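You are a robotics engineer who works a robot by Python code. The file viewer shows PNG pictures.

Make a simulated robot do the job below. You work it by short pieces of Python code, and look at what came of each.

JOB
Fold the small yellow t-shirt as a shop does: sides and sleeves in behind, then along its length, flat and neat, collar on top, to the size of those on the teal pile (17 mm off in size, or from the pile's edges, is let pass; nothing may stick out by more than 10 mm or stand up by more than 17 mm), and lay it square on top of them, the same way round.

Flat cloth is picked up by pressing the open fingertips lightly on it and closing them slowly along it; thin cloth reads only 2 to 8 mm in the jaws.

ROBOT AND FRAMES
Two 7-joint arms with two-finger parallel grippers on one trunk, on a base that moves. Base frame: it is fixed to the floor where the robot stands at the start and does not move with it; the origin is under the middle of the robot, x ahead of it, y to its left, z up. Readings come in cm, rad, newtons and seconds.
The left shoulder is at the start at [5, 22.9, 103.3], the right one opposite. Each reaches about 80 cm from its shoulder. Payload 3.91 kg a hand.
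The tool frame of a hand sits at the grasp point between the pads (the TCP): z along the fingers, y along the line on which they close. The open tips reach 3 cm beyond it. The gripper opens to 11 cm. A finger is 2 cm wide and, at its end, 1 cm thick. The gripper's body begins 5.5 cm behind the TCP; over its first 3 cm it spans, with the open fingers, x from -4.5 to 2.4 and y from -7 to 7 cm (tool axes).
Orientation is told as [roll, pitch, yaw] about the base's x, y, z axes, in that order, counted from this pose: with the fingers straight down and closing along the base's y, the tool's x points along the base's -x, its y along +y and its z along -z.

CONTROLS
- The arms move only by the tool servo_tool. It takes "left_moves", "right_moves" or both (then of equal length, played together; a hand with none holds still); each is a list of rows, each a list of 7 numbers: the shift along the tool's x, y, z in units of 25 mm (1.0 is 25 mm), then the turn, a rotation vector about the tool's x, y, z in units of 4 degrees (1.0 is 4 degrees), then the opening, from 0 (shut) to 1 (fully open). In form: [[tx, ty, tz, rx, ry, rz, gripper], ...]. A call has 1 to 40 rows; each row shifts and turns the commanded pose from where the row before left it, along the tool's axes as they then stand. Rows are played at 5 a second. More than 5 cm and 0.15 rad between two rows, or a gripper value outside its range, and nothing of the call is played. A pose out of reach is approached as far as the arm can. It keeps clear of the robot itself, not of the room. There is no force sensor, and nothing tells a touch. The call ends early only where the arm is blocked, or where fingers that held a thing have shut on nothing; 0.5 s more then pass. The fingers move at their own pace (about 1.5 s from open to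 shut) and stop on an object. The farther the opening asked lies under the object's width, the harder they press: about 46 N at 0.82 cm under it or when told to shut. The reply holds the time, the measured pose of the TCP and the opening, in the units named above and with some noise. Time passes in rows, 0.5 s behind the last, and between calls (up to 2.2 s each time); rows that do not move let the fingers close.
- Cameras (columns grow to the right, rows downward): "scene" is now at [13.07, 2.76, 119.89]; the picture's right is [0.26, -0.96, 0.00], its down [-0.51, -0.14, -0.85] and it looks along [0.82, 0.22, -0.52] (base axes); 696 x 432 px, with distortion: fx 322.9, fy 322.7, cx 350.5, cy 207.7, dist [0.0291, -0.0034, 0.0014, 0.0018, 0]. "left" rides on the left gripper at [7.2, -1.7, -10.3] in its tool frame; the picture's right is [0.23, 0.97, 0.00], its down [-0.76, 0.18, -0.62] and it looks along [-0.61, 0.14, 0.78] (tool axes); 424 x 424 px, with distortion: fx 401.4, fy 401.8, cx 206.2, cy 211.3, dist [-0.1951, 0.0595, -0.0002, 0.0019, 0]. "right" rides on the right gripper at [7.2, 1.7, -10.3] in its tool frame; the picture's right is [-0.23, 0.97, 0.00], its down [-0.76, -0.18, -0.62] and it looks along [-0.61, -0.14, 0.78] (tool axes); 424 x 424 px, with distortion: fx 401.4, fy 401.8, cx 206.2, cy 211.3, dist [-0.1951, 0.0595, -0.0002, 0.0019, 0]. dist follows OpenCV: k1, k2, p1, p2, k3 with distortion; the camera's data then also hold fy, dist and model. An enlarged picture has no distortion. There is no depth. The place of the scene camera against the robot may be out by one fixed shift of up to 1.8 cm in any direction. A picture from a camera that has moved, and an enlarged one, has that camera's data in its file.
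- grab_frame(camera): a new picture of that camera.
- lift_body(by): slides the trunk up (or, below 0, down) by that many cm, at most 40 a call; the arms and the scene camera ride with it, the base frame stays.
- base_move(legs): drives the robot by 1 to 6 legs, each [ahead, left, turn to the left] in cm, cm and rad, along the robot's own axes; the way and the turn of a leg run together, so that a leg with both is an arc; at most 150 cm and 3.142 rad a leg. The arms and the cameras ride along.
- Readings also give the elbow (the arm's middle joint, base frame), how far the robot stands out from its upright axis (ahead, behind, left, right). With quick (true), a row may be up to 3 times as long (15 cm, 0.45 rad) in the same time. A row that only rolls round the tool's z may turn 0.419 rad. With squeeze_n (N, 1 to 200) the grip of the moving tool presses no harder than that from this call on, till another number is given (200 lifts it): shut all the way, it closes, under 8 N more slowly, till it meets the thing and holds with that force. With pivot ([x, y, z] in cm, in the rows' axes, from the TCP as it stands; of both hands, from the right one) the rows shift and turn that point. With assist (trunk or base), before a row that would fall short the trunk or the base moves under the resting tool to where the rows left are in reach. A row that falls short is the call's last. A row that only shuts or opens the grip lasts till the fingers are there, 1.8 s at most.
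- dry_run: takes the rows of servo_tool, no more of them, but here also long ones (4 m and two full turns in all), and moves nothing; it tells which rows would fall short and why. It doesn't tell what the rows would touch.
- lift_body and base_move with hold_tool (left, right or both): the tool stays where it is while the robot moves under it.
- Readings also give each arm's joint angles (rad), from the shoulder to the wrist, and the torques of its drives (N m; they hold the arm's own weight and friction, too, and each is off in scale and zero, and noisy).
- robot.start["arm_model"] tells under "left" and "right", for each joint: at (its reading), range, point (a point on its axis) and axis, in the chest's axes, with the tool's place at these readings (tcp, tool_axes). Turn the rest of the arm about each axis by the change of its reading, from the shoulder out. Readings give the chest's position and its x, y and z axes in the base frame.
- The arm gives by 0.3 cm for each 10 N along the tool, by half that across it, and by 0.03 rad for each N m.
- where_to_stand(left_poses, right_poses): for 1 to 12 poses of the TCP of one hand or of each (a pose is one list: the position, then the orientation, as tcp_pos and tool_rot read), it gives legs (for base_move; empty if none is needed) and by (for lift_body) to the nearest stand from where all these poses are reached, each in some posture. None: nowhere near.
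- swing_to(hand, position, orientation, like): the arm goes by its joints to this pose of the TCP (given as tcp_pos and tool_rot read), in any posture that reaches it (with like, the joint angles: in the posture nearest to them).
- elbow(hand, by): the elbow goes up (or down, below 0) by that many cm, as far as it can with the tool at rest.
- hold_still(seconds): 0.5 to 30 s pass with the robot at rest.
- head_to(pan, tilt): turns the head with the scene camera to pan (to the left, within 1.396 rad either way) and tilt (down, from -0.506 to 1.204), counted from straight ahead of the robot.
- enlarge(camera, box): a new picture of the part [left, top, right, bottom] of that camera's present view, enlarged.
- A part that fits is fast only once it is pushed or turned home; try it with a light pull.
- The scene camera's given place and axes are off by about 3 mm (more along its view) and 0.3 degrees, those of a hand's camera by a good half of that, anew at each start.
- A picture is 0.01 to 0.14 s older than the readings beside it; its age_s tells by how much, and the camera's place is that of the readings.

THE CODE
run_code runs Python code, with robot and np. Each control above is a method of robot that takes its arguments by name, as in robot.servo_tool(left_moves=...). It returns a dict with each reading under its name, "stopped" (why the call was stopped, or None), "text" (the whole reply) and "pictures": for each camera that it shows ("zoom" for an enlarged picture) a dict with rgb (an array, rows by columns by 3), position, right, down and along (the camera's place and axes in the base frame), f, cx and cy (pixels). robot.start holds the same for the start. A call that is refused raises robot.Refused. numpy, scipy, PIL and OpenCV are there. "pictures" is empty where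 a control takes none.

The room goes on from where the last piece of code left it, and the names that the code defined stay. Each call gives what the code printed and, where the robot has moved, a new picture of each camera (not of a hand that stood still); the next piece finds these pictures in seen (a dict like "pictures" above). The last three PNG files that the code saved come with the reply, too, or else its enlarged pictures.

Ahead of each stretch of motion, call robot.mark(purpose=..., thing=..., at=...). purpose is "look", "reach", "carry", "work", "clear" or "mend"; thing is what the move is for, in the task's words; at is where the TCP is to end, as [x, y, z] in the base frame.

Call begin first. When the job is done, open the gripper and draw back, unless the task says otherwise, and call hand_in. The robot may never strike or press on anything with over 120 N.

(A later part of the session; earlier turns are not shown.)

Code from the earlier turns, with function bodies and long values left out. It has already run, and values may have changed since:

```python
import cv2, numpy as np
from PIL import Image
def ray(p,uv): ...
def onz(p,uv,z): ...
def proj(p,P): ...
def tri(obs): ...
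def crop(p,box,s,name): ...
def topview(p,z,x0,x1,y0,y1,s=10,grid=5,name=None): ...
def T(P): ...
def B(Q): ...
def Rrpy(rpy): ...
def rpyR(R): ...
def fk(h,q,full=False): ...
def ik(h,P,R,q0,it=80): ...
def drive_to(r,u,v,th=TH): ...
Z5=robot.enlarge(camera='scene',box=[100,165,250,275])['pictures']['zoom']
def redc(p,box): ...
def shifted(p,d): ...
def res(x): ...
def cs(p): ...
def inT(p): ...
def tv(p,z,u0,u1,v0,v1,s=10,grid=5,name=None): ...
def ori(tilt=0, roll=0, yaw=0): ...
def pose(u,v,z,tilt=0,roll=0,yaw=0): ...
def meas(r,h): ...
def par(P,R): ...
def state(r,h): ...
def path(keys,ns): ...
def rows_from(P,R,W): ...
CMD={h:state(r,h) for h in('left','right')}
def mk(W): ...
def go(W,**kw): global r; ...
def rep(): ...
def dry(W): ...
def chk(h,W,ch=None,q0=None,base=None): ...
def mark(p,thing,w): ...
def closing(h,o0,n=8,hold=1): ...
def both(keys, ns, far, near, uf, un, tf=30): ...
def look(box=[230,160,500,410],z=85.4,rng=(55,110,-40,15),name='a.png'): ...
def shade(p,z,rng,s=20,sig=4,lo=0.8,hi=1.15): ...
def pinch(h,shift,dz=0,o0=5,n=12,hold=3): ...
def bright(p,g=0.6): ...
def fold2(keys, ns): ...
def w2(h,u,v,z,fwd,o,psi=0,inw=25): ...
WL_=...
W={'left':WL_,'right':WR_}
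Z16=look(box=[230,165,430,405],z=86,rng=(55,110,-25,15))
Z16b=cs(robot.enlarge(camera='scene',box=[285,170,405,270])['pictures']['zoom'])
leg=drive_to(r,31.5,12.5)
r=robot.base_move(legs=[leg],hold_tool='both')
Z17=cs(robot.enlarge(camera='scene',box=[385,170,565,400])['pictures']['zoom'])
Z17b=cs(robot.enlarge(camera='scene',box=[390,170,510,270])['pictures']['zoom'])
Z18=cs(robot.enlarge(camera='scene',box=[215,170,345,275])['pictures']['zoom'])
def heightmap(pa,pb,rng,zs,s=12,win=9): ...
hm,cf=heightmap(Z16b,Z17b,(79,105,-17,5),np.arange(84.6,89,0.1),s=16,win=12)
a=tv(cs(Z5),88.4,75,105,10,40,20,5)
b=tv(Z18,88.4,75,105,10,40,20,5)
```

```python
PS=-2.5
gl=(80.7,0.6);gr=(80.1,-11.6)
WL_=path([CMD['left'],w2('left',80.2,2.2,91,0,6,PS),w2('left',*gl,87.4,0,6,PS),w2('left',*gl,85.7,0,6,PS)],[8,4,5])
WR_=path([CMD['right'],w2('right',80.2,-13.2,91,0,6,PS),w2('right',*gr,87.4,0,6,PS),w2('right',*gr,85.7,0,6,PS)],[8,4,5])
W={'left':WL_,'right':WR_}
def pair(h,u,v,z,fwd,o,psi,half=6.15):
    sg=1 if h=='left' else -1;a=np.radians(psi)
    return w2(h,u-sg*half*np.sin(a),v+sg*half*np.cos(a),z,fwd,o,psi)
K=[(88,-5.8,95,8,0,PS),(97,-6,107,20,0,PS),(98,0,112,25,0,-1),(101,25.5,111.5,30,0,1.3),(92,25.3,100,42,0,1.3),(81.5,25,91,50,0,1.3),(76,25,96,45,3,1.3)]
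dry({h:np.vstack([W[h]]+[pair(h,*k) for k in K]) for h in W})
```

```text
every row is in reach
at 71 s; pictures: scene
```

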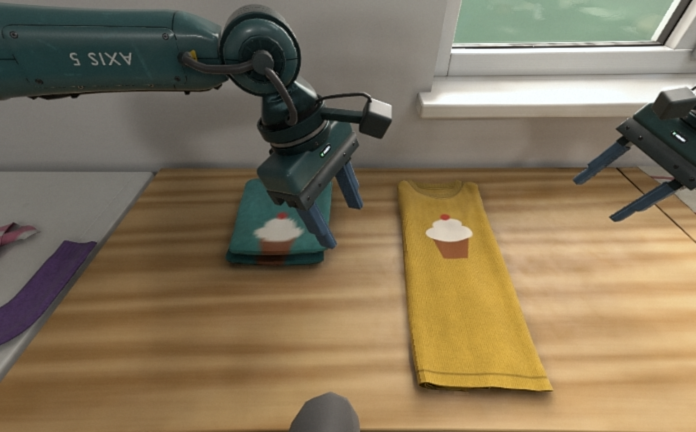

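```python
mark('reach','middle of the yellow t-shirt',WL_[-1])
go(W);
```

```text
t 74.3 stopped None
left [ 80.67   0.61  85.75  -0.98 -24.91  87.88   5.81] dev [-0.03  0.01  0.05  0.07  0.07  0.15] tq [14.24 -0.75  4.55 -0.23  0.1  -0.28  0.03]
right [ 80.11 -11.66  85.82   0.83  24.91 -92.04   5.98] dev [ 0.01 -0.06  0.12 -0.22 -0.07  0.23] tq [11.    0.96  4.76  1.07  0.15 -0.1   0.08]
at 74 s; pictures: scene, right, left
```

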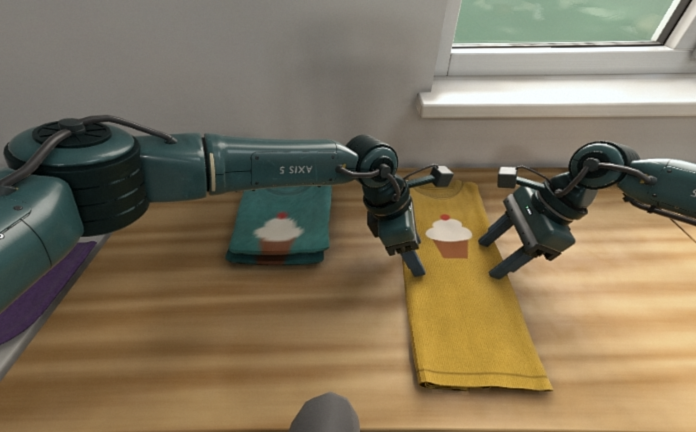

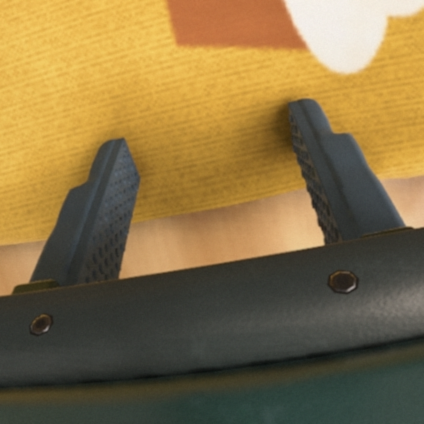

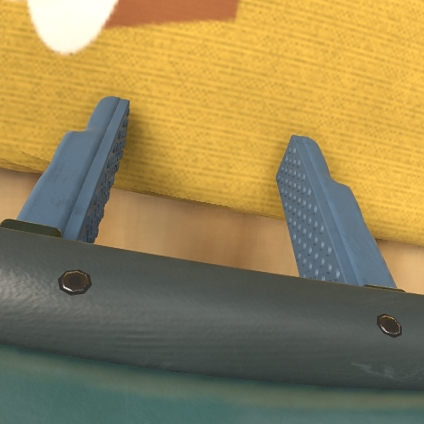

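```python
print(T(onz(seen['right'],[(176,44),(130,224),(200,211)],86.0)),T(onz(seen['left'],[(236,19),(150,198),(250,213)],86.0)))
W={}
for h,dz in(('left',-0.18),('right',-0.1)):
    w=CMD[h].copy();w[2]+=dz
    A=np.tile(w,(13,1));A[:,6]=np.r_[6,6,np.linspace(6,1.5,10)[1:],0,0];W[h]=A
mark('work','pinch the yellow t-shirt across its middle',W['left'][-1])
go(W)
a=robot.enlarge(camera='left',box=[110,30,310,230])['pictures']['zoom']
b=robot.enlarge(camera='right',box=[110,30,310,230])['pictures']['zoom']
c=robot.enlarge(camera='scene',box=[385,190,545,300])['pictures']['zoom']
```

```text
[[ 80.05  -7.71  86.  ]
 [ 76.48 -13.86  86.  ]
 [ 79.36 -13.96  86.  ]] [[80.39 -4.08 86.  ]
 [82.45  2.88 86.  ]
 [78.56  2.91 86.  ]]
t 84.0 stopped None
left [ 80.62   0.64  85.67  -1.11 -25.07  87.99   0.78] dev [-0.08  0.04  0.15 -0.06 -0.09  0.25] tq [13.31 -0.35  3.58 -0.14  0.    0.06  0.04]
right [ 80.11 -11.58  85.81   1.06  24.96 -92.04   0.78] dev [ 0.01  0.02  0.21  0.01 -0.02  0.23] tq [10.32  1.43  4.1   0.89 -0.1  -0.15  0.06]
at 84 s; pictures: scene, right, left, 099_zoom.png, 100_zoom.png, 101_zoom.png
```

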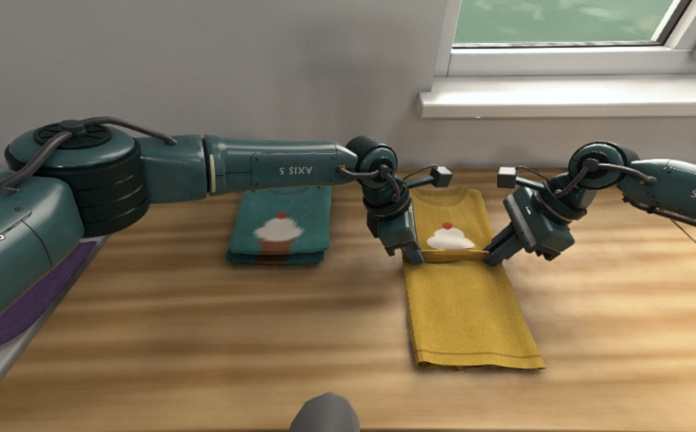

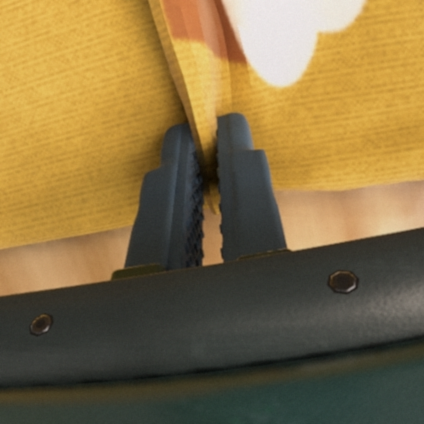

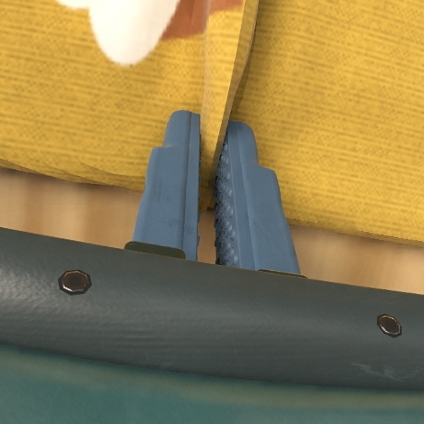

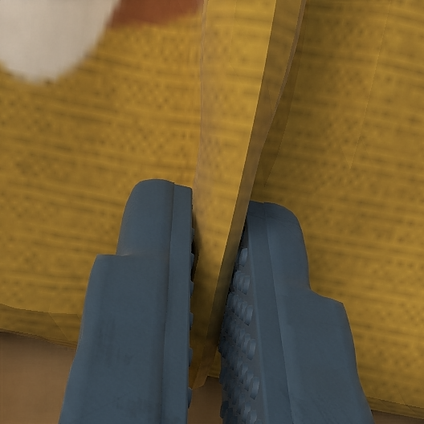

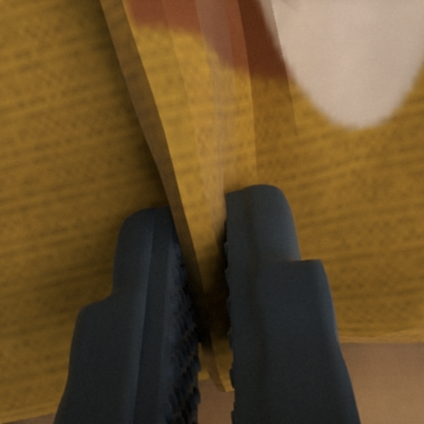

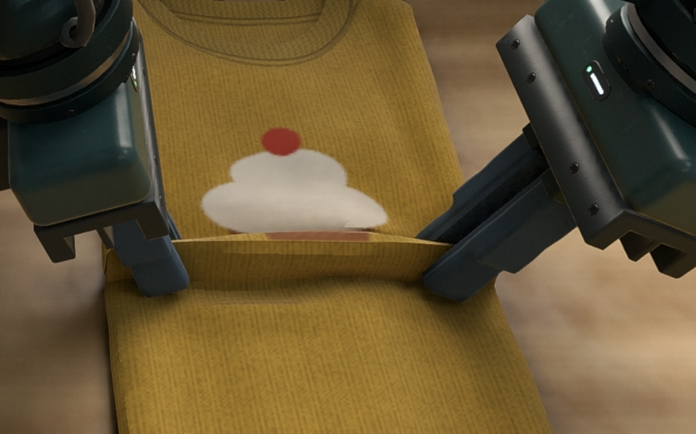

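```python
PC=np.array([80.4,-5.5,85.58,0,0,PS,6.107])
def pp(keys,ns):
    A=path([PC]+keys,ns)
    return A,{h:np.array([pair(h,*a) for a in A]) for h in('left','right')}
A,W=pp([[84,-5.65,91,3,0,PS,6.15],[91.5,-6,99.5,12,0,PS,6.2],[96.5,-6.2,106.5,20,0,PS,6.2],[97.5,-5,111.8,22,0,PS,6.2]],[5,6,6,5])
t=robot.dry_run(**mk(W))['text'];print(t)
if 'every row' in t:
    mark('work','fold the yellow t-shirt along its length',W['left'][-1])
    go(W);PC=A[-1]
    c=robot.enlarge(camera='scene',box=[360,50,560,250])['pictures']['zoom'];Z19=cs(c)
    Image.fromarray(bright(c,.8)).resize((1044,651),Image.BICUBIC).save('b.png')
```

```text
every row is in reach
t 88.9 stopped None
left [ 97.76   1.21 111.78  18.38 -27.54  77.98   0.78] dev [-0.01  0.01 -0.02 -0.33 -0.06  0.02] tq [16.94  1.97  1.81 -0.65  0.31 -0.32  0.  ]
right [ 97.19 -11.19 111.79  21.07  25.78 -82.72   0.75] dev [-0.04  0.   -0.01  0.12 -0.09 -0.02] tq [16.48 -1.24  5.02  0.89  0.16 -0.55  0.05]
at 89 s; pictures: scene, right, left, b.png
```

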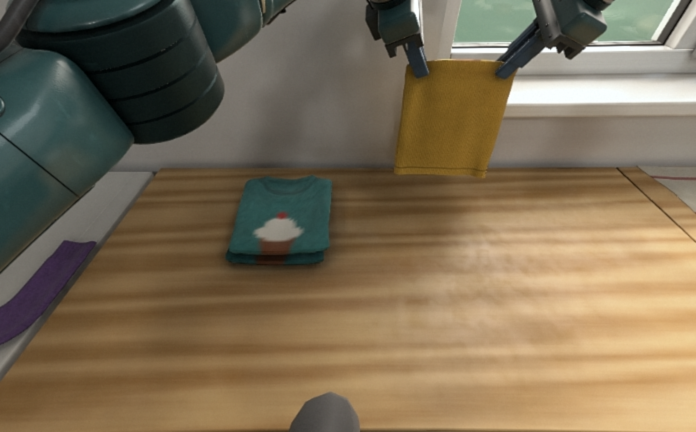

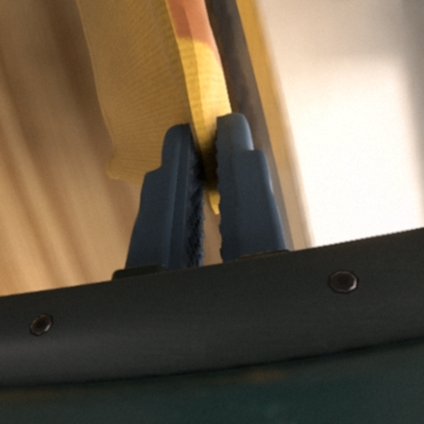

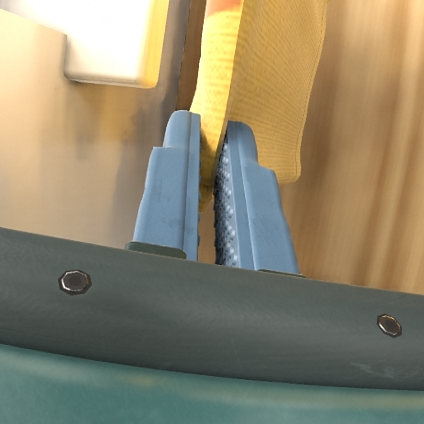

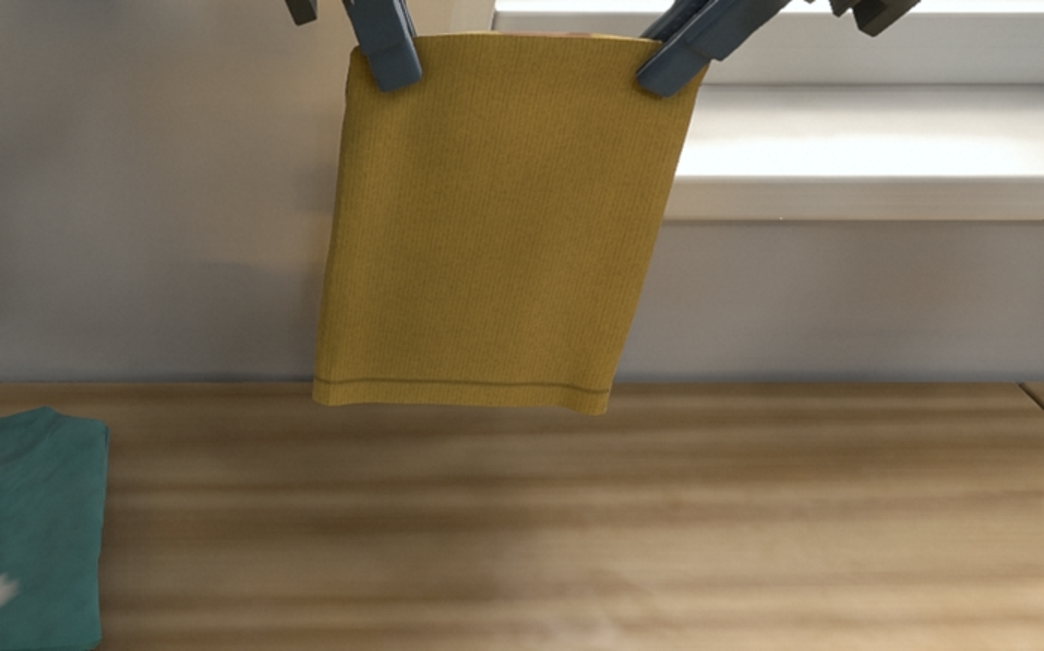

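```python
H7=dict(seen)
hl=(314/1.5,400/1.5);hr=(606/1.5,412/1.5)
print('hemL',[(T(X),e) for X,e in [tri([(Z19,hl),(H7['left'],(300,180))])]])
print('hemR',[(T(X),e) for X,e in [tri([(Z19,hr),(H7['right'],(108,174))])]])
def onu(p,uv,u):
    q=inT(p);d=ray(q,uv);o=q['position'];return o+d*((u-o[0])/d[:,0])[:,None]
print(onu(Z19,np.array([(351,50),(712,58),(530,33),(398,88),(656,93)])/1.5,96.8))
Z20=cs(robot.enlarge(camera='scene',box=[215,168,345,275])['pictures']['zoom'])
a=tv(Z20,88.4,75,105,10,40,24,2.5);Image.fromarray(a).save('a.png')
Image.fromarray(bright(Z20,.8)).save('b.png')
a=robot.enlarge(camera='left',box=[150,0,350,200])['pictures']['zoom']
b=robot.enlarge(camera='right',box=[60,0,260,200])['pictures']['zoom']
Image.fromarray(np.hstack([bright(a,.8),bright(b,.8)])).save('c.png')
```

```text
hemL [(array([94.6 ,  3.7 , 93.74]), [3.515229499470258, 3.851575251948933])]
hemR [(array([ 93.7 , -12.76,  93.74]), [2.8160442143285946, 2.9759556222502654])]
[[ 96.8    3.86 113.06]
 [ 96.8  -13.71 112.76]
 [ 96.8   -4.6  113.88]
 [ 96.8    1.31 111.25]
 [ 96.8  -11.53 111.06]]
at 89 s; pictures: a.png, b.png, c.png
```

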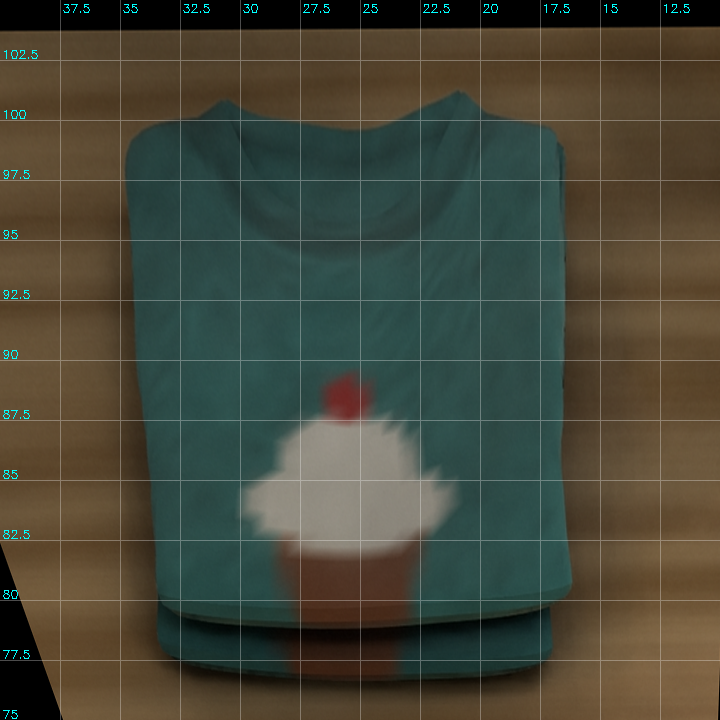

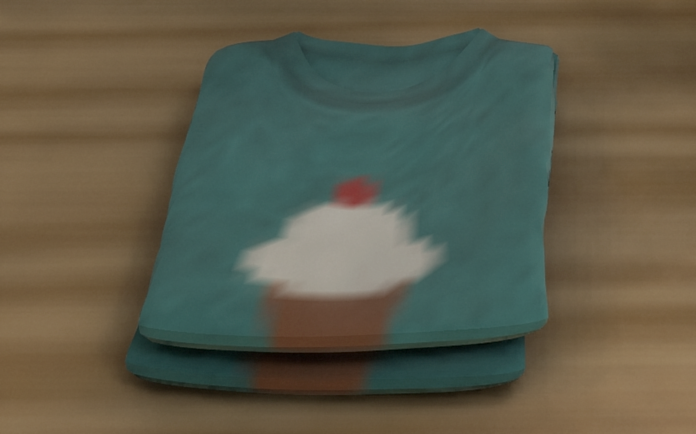

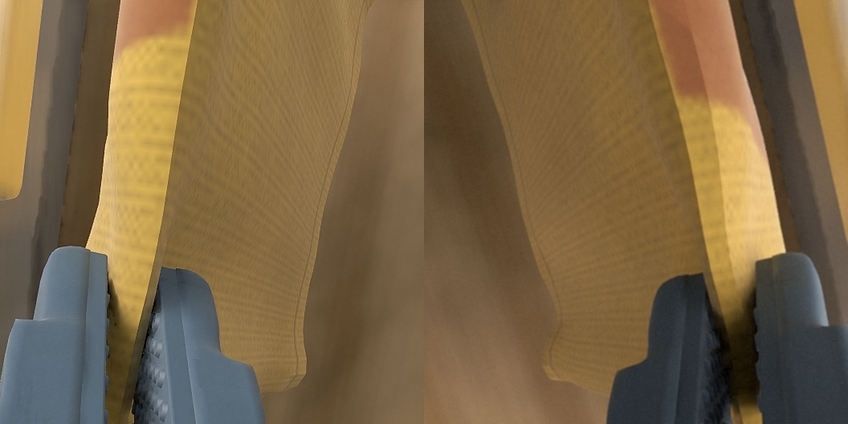

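```python
A,W=pp([[100.5,10,111.8,33,0,-0.6,6.2],[103.8,23,110.8,43,0,1.1,6.2],[104.2,25.5,109,45,0,1.4,6.2]],[8,8,5])
K=[(104,25.5,106.3,45,0,1.4,6.2),(99,25.4,105.3,45,0,1.4,6.2),(90,25.2,97.5,50,0,1.4,6.2),(80.8,24.95,90.4,55,0,1.4,6.2),(75,24.8,93.5,55,3,1.4,7)]
t=robot.dry_run(**mk({h:np.vstack([W[h]]+[pair(h,*k) for k in K]) for h in W}))['text'];print(t)
if 'every row' in t:
    mark('carry','folded yellow t-shirt to the teal pile',pair('left',*K[3]))
    go(W);PC=A[-1]
    c=robot.enlarge(camera='scene',box=[190,70,390,270])['pictures']['zoom'];Z21=cs(c)
    Image.fromarray(bright(c,.8)).resize((1044,651),Image.BICUBIC).save('b.png')
```

```text
right hand would fall short: row 25, 26 (row 25: joint 5 at its end (1 is at the shoulder); short by 3.5 cm and 0.035 rad; another posture of the arm reaches the last pose; with assist the robot looks for a place from which the rows are in reach)
at 89 s; pictures: scene
```

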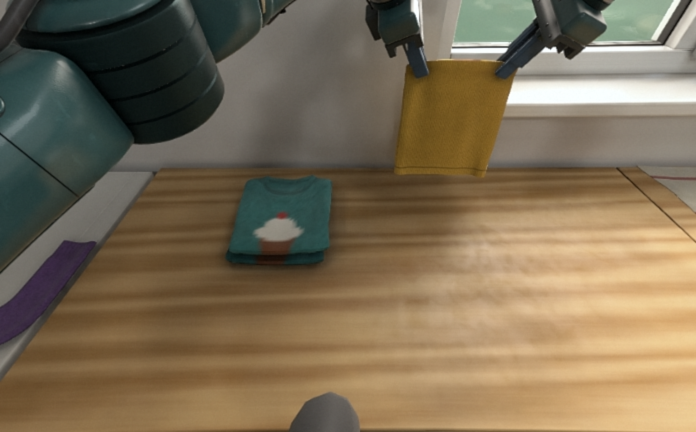

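```python
for f in (50,47,44):
    K=[(104,25.5,106.3,45,0,1.4,6.2),(99,25.4,105.3,45,0,1.4,6.2),(95,25.3,102,45,0,1.4,6.2),(90,25.2,97.5,f,0,1.4,6.2),(85,25.2,93,f,0,1.4,6.2),(80.8,24.95,90.3,f,0,1.4,6.2),(79,24.9,91.5,f,3,1.4,6.5),(75,24.8,94.5,f-4,3,1.4,7)]
    t=robot.dry_run(**mk({h:np.vstack([W[h]]+[pair(h,*k) for k in K]) for h in W}))['text'];print(f,t)
```

```text
50 every row is in reach
47 every row is in reach
44 every row is in reach
at 89 s; pictures: scene
```

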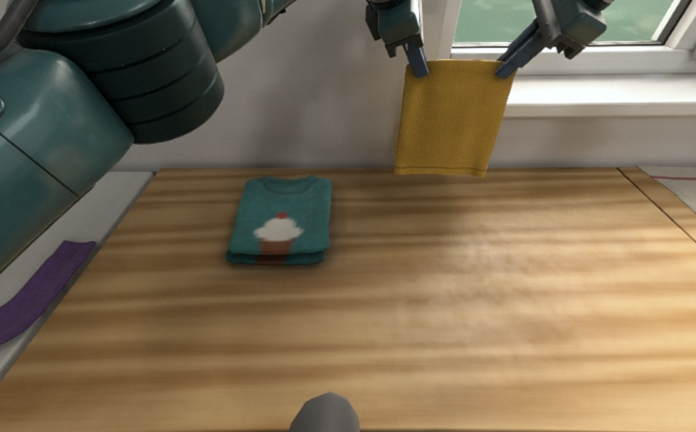

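```python
mark('carry','folded yellow t-shirt to the teal pile',pair('left',80.8,24.95,90.3,49,0,1.4,6.2))
go(W);PC=A[-1]
c=robot.enlarge(camera='scene',box=[190,70,390,270])['pictures']['zoom'];Z21=cs(c)
Image.fromarray(bright(c,.8)).resize((1044,651),Image.BICUBIC).save('b.png')
```

```text
t 94.0 stopped None
left [104.03  31.7  108.92  40.4  -32.2   68.71   0.75] dev [-0.01  0.   -0.08 -0.21  0.2   0.08] tq [15.97 -1.1   5.43 -0.5   0.05 -0.8   0.09]
right [104.28  19.33 108.95  38.87  34.65 -65.41   0.75] dev [-0.07  0.03 -0.05 -0.21  0.29  0.17] tq [18.63  0.56  4.22  0.8  -0.21 -0.81  0.09]
at 94 s; pictures: scene, right, left, b.png
```

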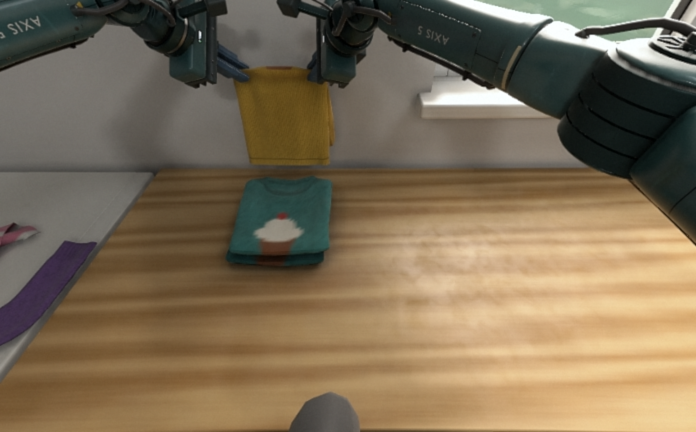

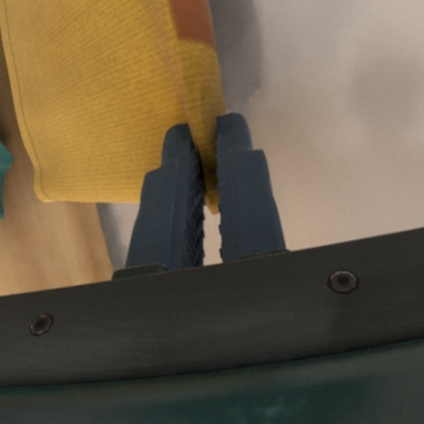

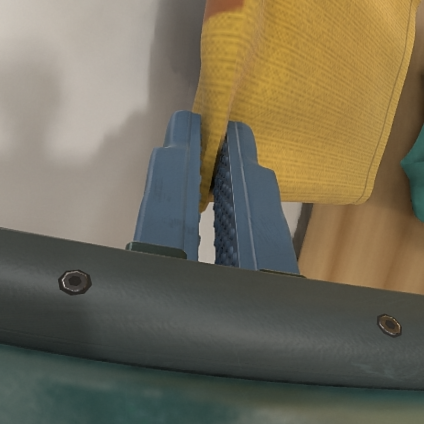

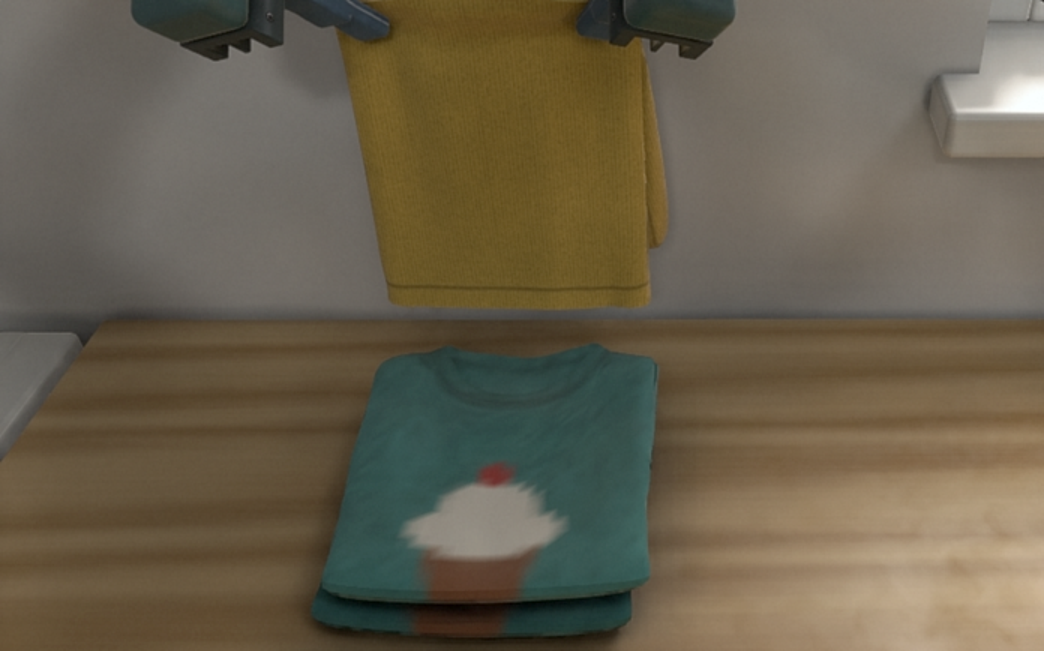

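```python
H8=dict(seen)
for n,o in {'hemL':[(Z21,(390/1.5,302/1.5)),(H8['left'],(371,203))],'hemR':[(Z21,(650/1.5,303/1.5)),(H8['right'],(39,200))]}.items():
    X,e=tri(o);print(n,T(X),e)
for u in (105,107,109): print(onu(Z21,np.array([(667,228),(655,246),(647,50)])/1.5,u))
c=robot.enlarge(camera='scene',box=[280,60,380,180])['pictures']['zoom']
Image.fromarray(bright(c,.6)).resize((1044,651),Image.BICUBIC).save('b.png')
```

```text
hemL [101.89  34.05  91.2 ] [1.446464283290352, 1.927313246310948]
hemR [102.48  17.25  90.72] [1.5446425599205105, 2.0634714724408267]
[[105.    15.94  94.96]
 [105.    16.78  93.59]
 [105.    16.77 106.75]]
[[107.    16.05  93.78]
 [107.    16.91  92.36]
 [107.    16.9  105.95]]
[[109.    16.15  92.59]
 [109.    17.04  91.13]
 [109.    17.03 105.15]]
at 94 s; pictures: b.png
```

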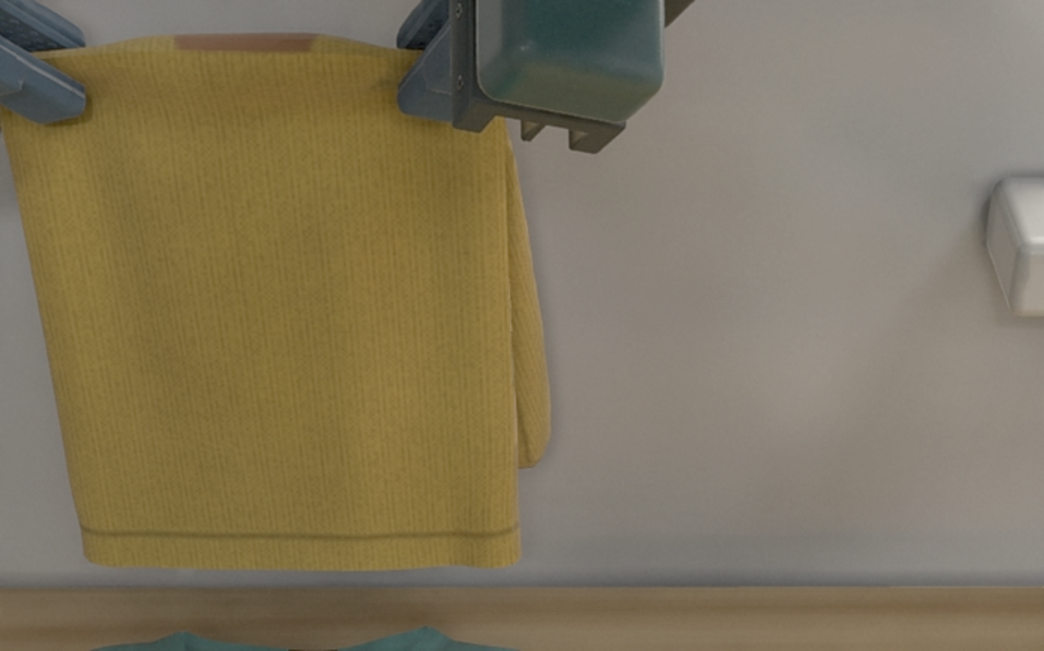

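```python
A,W=pp([[103.2,25.45,106.4,45,0,1.4,6.2],[99,25.35,105.2,45,0,1.4,6.2],[95,25.25,102.3,46,0,1.4,6.2],[90.5,25.15,98.2,47,0,1.4,6.2]],[4,5,5,6])
t=robot.dry_run(**mk(W))['text'];print(t)
if 'every row' in t:
    go(W);PC=A[-1]
    c=robot.enlarge(camera='scene',box=[200,120,380,280])['pictures']['zoom'];Z22=cs(c)
    Image.fromarray(bright(c,.7)).resize((1044,651),Image.BICUBIC).save('b.png')
```

```text
every row is in reach
t 98.9 stopped None
left [ 90.34  31.27  98.17  42.29 -33.32  67.22   0.75] dev [-0.01 -0.08 -0.03 -0.   -0.01  0.04] tq [11.93  0.15  6.41  0.42 -0.23 -0.67  0.08]
right [ 90.57  18.96  98.12  40.61  35.36 -64.26   0.75] dev [-0.08  0.01 -0.08 -0.11 -0.01 -0.17] tq [15.7  -0.39  6.71  0.82 -0.52 -0.38  0.05]
at 99 s; pictures: scene, right, left, b.png
```

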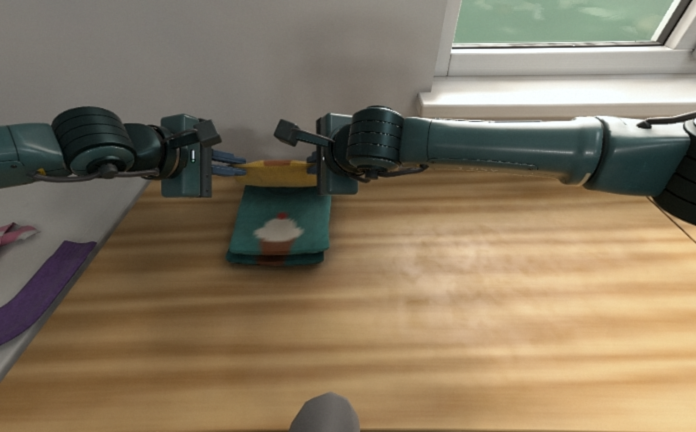

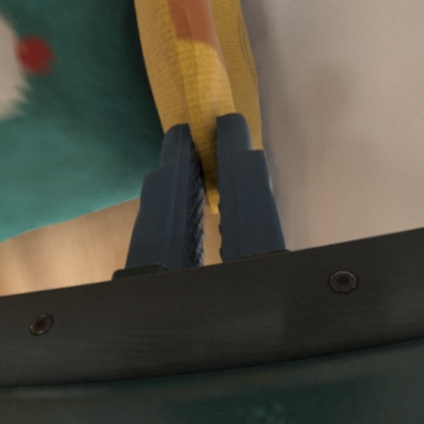

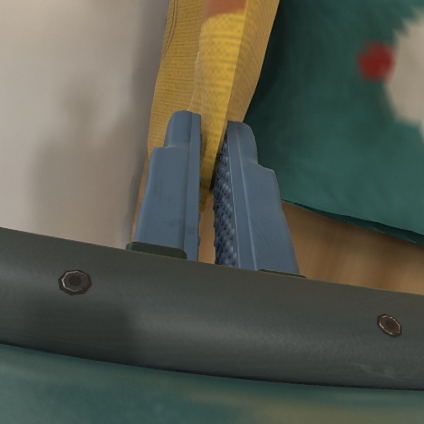

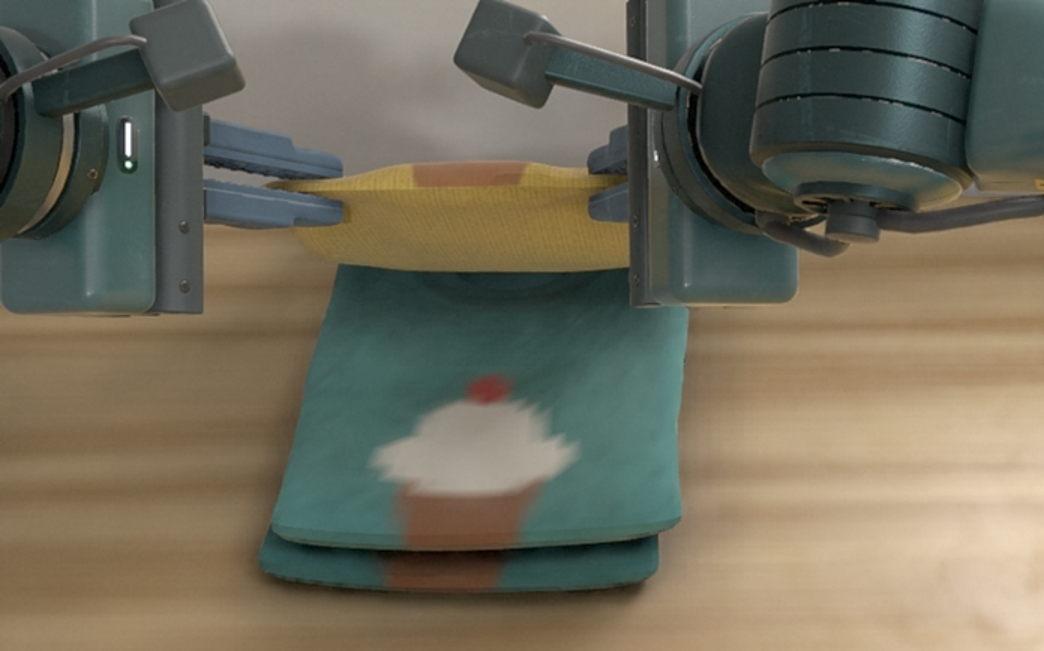

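```python
A,W=pp([[86,25.05,94,48,0,1.4,6.2],[82.8,25,91.4,49,0,1.4,6.2],[81.2,24.95,90.5,49,0,1.4,6.2]],[6,5,4])
t=robot.dry_run(**mk(W))['text'];print(t)
if 'every row' in t:
    go(W);PC=A[-1]
    c=robot.enlarge(camera='scene',box=[200,150,360,280])['pictures']['zoom'];Z23=cs(c)
    Image.fromarray(bright(c,.7)).resize((1044,651),Image.BICUBIC).save('b.png')
    _=tv(Z23,90.5,72,108,8,42,22,2.5,'a.png')
```

```text
every row is in reach
t 104.8 stopped None
left [ 81.    31.14  90.47  44.09 -34.34  65.52   0.75] dev [-0.05 -0.01 -0.03  0.13 -0.03 -0.14] tq [ 8.63  2.23  4.71  1.89 -0.18 -0.31  0.05]
right [ 81.35  18.79  90.4   42.29  36.6  -62.49   0.75] dev [ 0.    0.04 -0.1  -0.04  0.15  0.04] tq [12.51 -0.57  5.34  2.35 -0.63 -0.23  0.11]
at 105 s; pictures: scene, right, left, b.png, a.png
```

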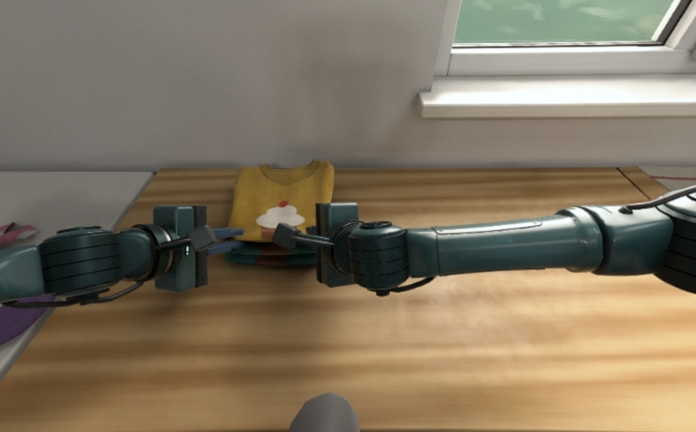

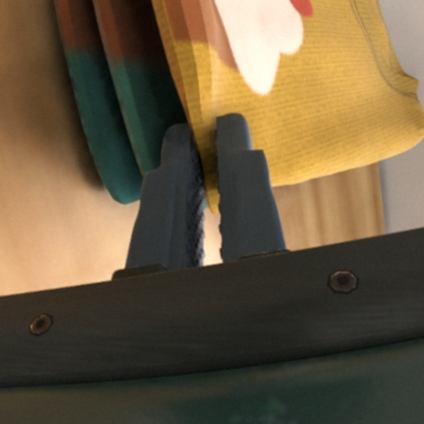

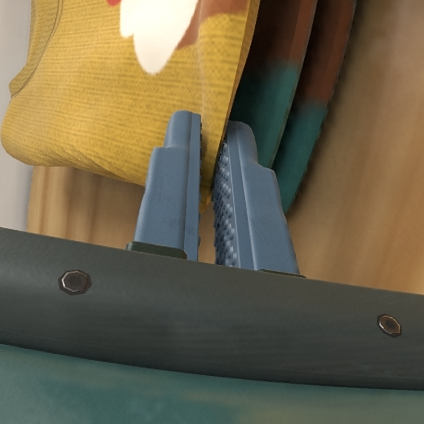

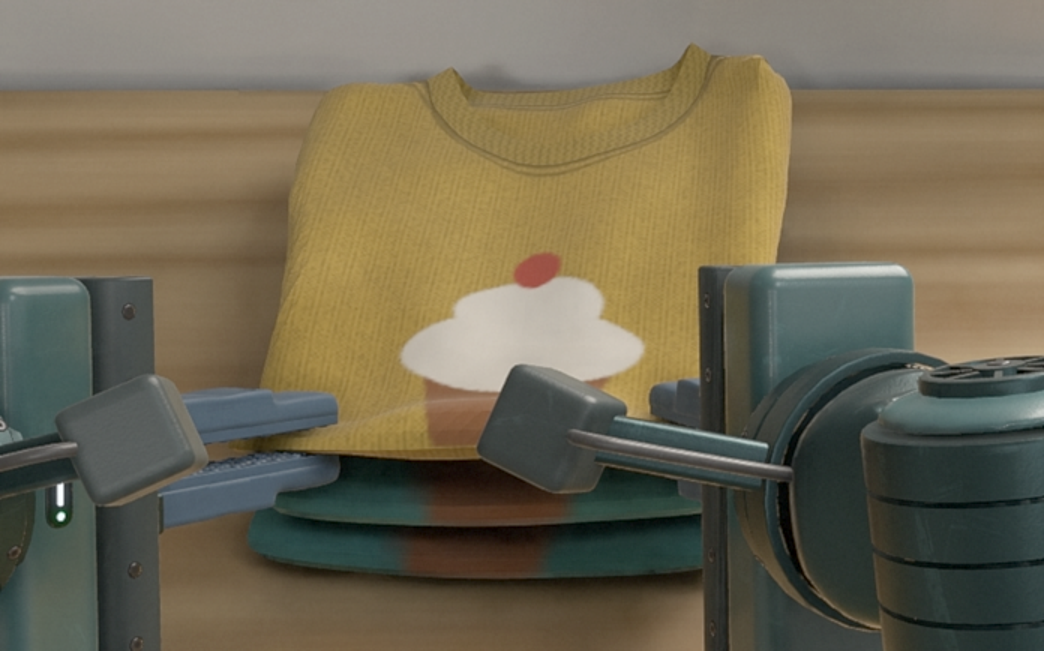

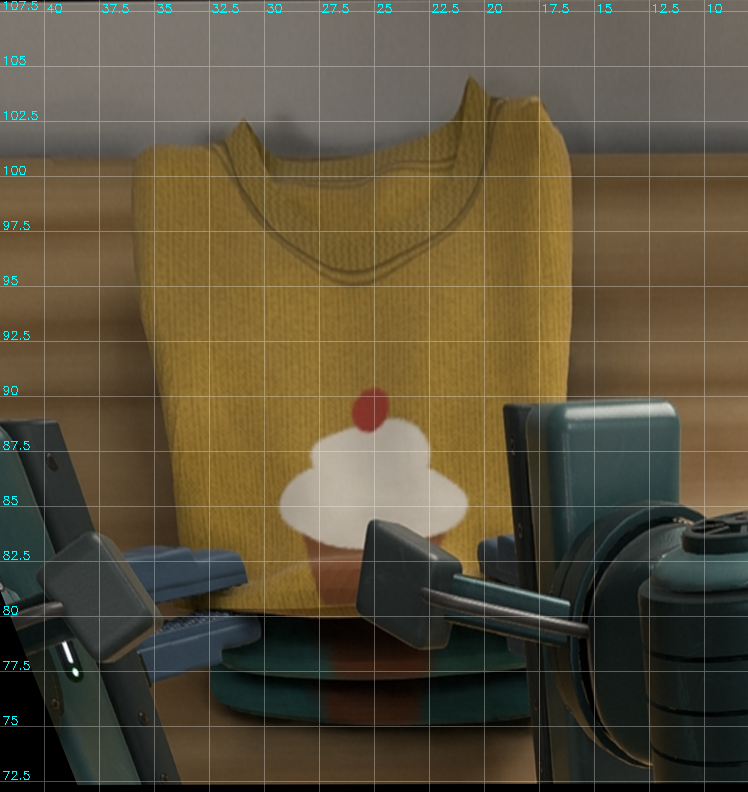

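```python
H9=dict(seen)
ZL=robot.enlarge(camera='left',box=[0,0,220,220])['pictures']['zoom']
ZR=robot.enlarge(camera='right',box=[204,0,424,220])['pictures']['zoom']
Image.fromarray(bright(ZL,.8)).resize((848,848),Image.BICUBIC).save('a.png');Image.fromarray(bright(ZR,.8)).resize((848,848),Image.BICUBIC).save('b.png')
print(T(ZL['position']),T(ZR['position']))
```

```text
[ 70.63  29.93 101.61] [ 71.09  19.52 101.6 ]
at 105 s; pictures: a.png, b.png
```

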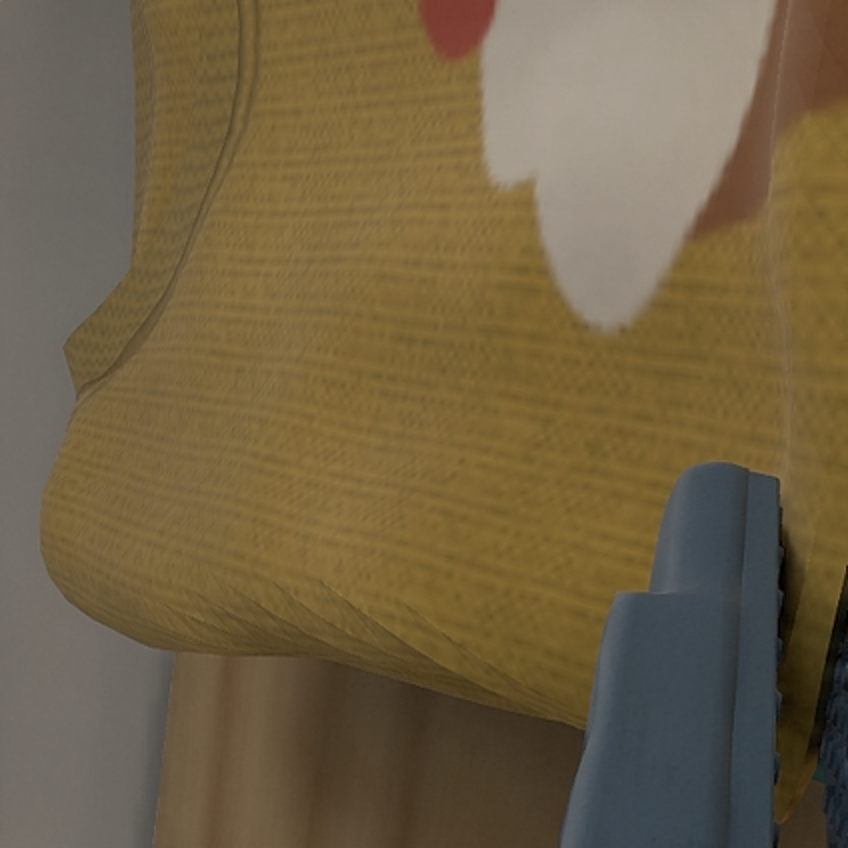

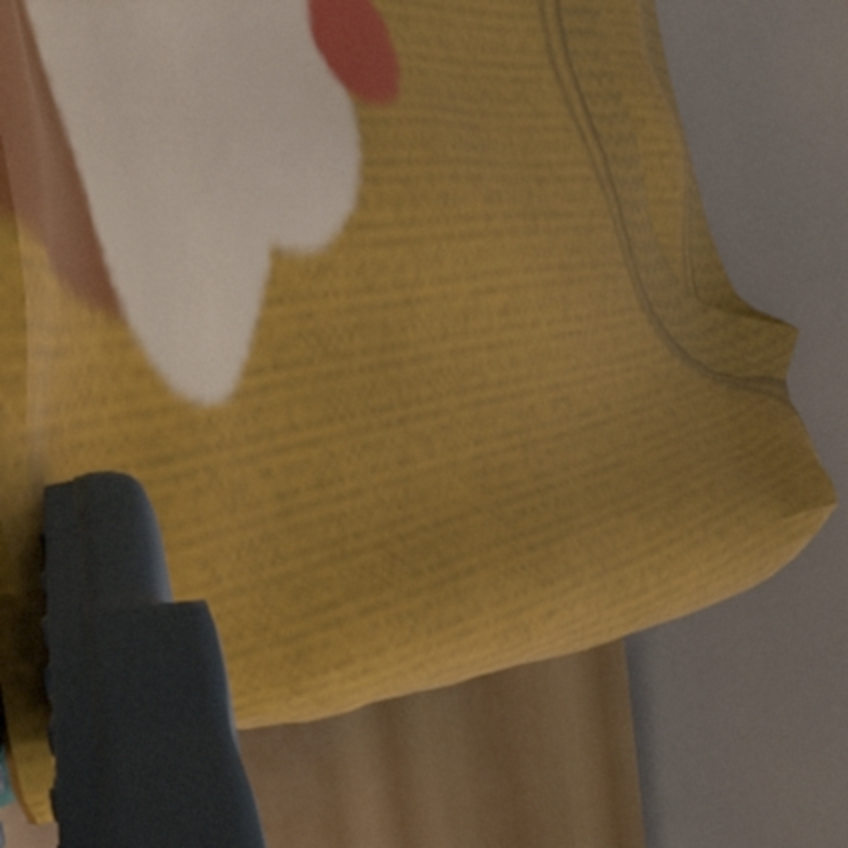

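```python
def q(p,x,y,k): return (p,((x+.5)/k-.5,(y+.5)/k-.5))
for n,o in {'tipL':[q(Z23,450,67,1.5),q(ZL,63,346,2)],'neckL':[q(Z23,421,83,1.5),q(ZL,77,400,2)],'tipR':[q(Z23,693,43,1.5),q(ZR,797,328,2)],'neckR':[q(Z23,718,57,1.5),q(ZR,786,388,2)],'shR':[q(Z23,761,56,1.5),q(ZR,835,500,2)],'shL':[q(Z23,335,87,1.5),q(ZL,42,545,2)],
 'icingL notch':[q(Z23,453,317,1.5),q(ZL,535,178,2)],'icingR notch':[q(Z23,601,318,1.5),q(ZR,271,248,2)],'icingL':[q(Z23,400,356,1.5),q(ZL,608,332,2)],'icingR':[q(Z23,645,350,1.5),q(ZR,208,405,2)],'cherry':[q(Z23,537,270,1.5),q(ZR,354,40,2)]}.items():
    X,e=tri(o);print(n,T(X),np.round(e,1))
Z24=cs(robot.enlarge(camera='scene',box=[220,150,345,250])['pictures']['zoom'])
for nm,Zh in(('L',ZL),('R',ZR)):
    hm,cf=heightmap(Z24,Zh,(80,104,14,38),np.arange(88.5,96,0.1),s=16,win=12)
    np.set_printoptions(precision=1,linewidth=200)
    vs=np.arange(36,15,-2.0);print(nm,'v ',vs)
    for u in range(102,81,-2): print('%3d'%u,np.array([hm[int((104-u)*16),int((38-v)*16)] if cf[int((104-u)*16),int((38-v)*16)]>0.3 else np.nan for v in vs])-88.5)
np.set_printoptions(precision=2,linewidth=160)
```

```text
tipL [102.39  30.88  90.58] [1.1 1.5]
neckL [101.    31.82  90.72] [1.1 1.6]
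tipR [103.19  20.36  91.37] [0.7 1.1]
neckR [101.99  19.22  91.47] [0.3 0.3]
shR [100.01  17.15  92.83] [1.5 2.5]
shL [98.89 34.57 91.92] [3.5 5.4]
icingL notch [85.56 27.38 91.55] [1.6 3.4]
icingR notch [86.04 22.22 91.16] [1.5 3.3]
icingL [83.82 28.92 91.4 ] [0.7 1.5]
icingR [84.18 20.46 91.35] [1.4 3.1]
cherry [89.17 25.   90.7 ] [2.1 4.6]
L v  [36. 34. 32. 30. 28. 26. 24. 22. 20. 18. 16.]
102 [nan nan nan  2. nan nan nan nan nan nan nan]
100 [nan nan 2.3 nan nan nan nan nan nan nan nan]
 98 [nan nan 2.3 2.3 nan nan nan nan nan nan nan]
 96 [nan nan nan 1.4 nan nan nan nan nan nan nan]
 94 [3.7 nan 1.5 nan nan nan nan nan nan nan nan]
 92 [nan 4.6 1.6 1.6 nan nan nan nan nan nan nan]
 90 [nan 4.6 1.7 1.6 1.6 nan nan nan nan nan nan]
 88 [nan nan nan nan nan nan nan nan nan nan nan]
 86 [nan nan nan nan 3.1 nan nan nan nan nan nan]
 84 [nan nan nan 3.  2.8 2.3 2.3 nan nan nan nan]
 82 [nan nan nan nan 2.8 2.4 2.4 nan nan nan nan]
R v  [36. 34. 32. 30. 28. 26. 24. 22. 20. 18. 16.]
102 [nan nan nan nan nan nan nan nan 1.4 nan nan]
100 [nan nan nan nan nan nan nan nan 1.8 nan nan]
 98 [nan nan nan nan nan nan nan nan nan nan 3.6]
 96 [nan nan nan nan nan nan nan nan nan nan 3.4]
 94 [nan nan nan nan nan nan nan nan nan nan 3.3]
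 92 [nan nan nan nan nan nan nan 2.2 2.6 nan 3.1]
 90 [nan nan nan nan nan nan nan nan nan 2.9 2.9]
 88 [nan nan nan nan nan nan nan 3.1 nan nan nan]
 86 [nan nan nan nan nan nan nan 2.8 nan nan nan]
 84 [nan nan nan nan nan nan nan 2.2 3.4 nan nan]
 82 [nan nan nan nan nan nan nan nan nan 3.5 nan]
at 105 s; pictures: 130_zoom.png
```

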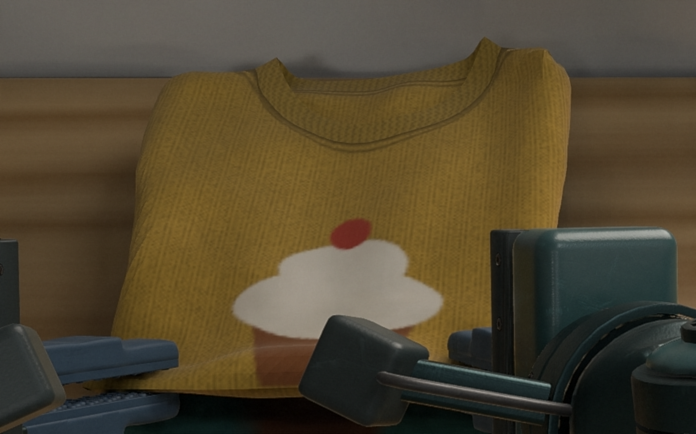

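```python
A,W=pp([[81.1,24.95,90.7,49,2.3,1.4,6.2],[78.6,24.9,91.6,48,2.8,1.4,6.9],[76,24.9,94.5,43,3.5,1.4,9],[77,24.9,100,32,4.5,1.4,16]],[4,5,4,6])
t=robot.dry_run(**mk(W))['text'];print(t)
if 'every row' in t:
    mark('clear','folded yellow t-shirt',W['left'][-1])
    go(W);PC=A[-1]
    c=robot.enlarge(camera='scene',box=[205,150,355,275])['pictures']['zoom'];Z25=cs(c)
    Image.fromarray(bright(c,.7)).resize((1044,651),Image.BICUBIC).save('b.png')
    _=tv(Z25,91,72,108,8,42,22,2.5,'a.png')
```

```text
every row is in reach
t 109.6 stopped None
left [ 76.58  40.88  99.97  29.33 -28.34  76.58   4.42] dev [-0.03 -0.01 -0.03 -0.04 -0.21 -0.04] tq [ 6.66 -0.71  5.12  0.13  0.01 -0.55  0.07]
right [ 77.4    8.93  99.89  28.21  29.86 -73.36   4.49] dev [ 0.01  0.02 -0.11  0.18  0.4   0.45] tq [12.67 -0.77  5.95  0.14 -0.38 -0.34  0.04]
at 110 s; pictures: scene, right, left, b.png, a.png
```

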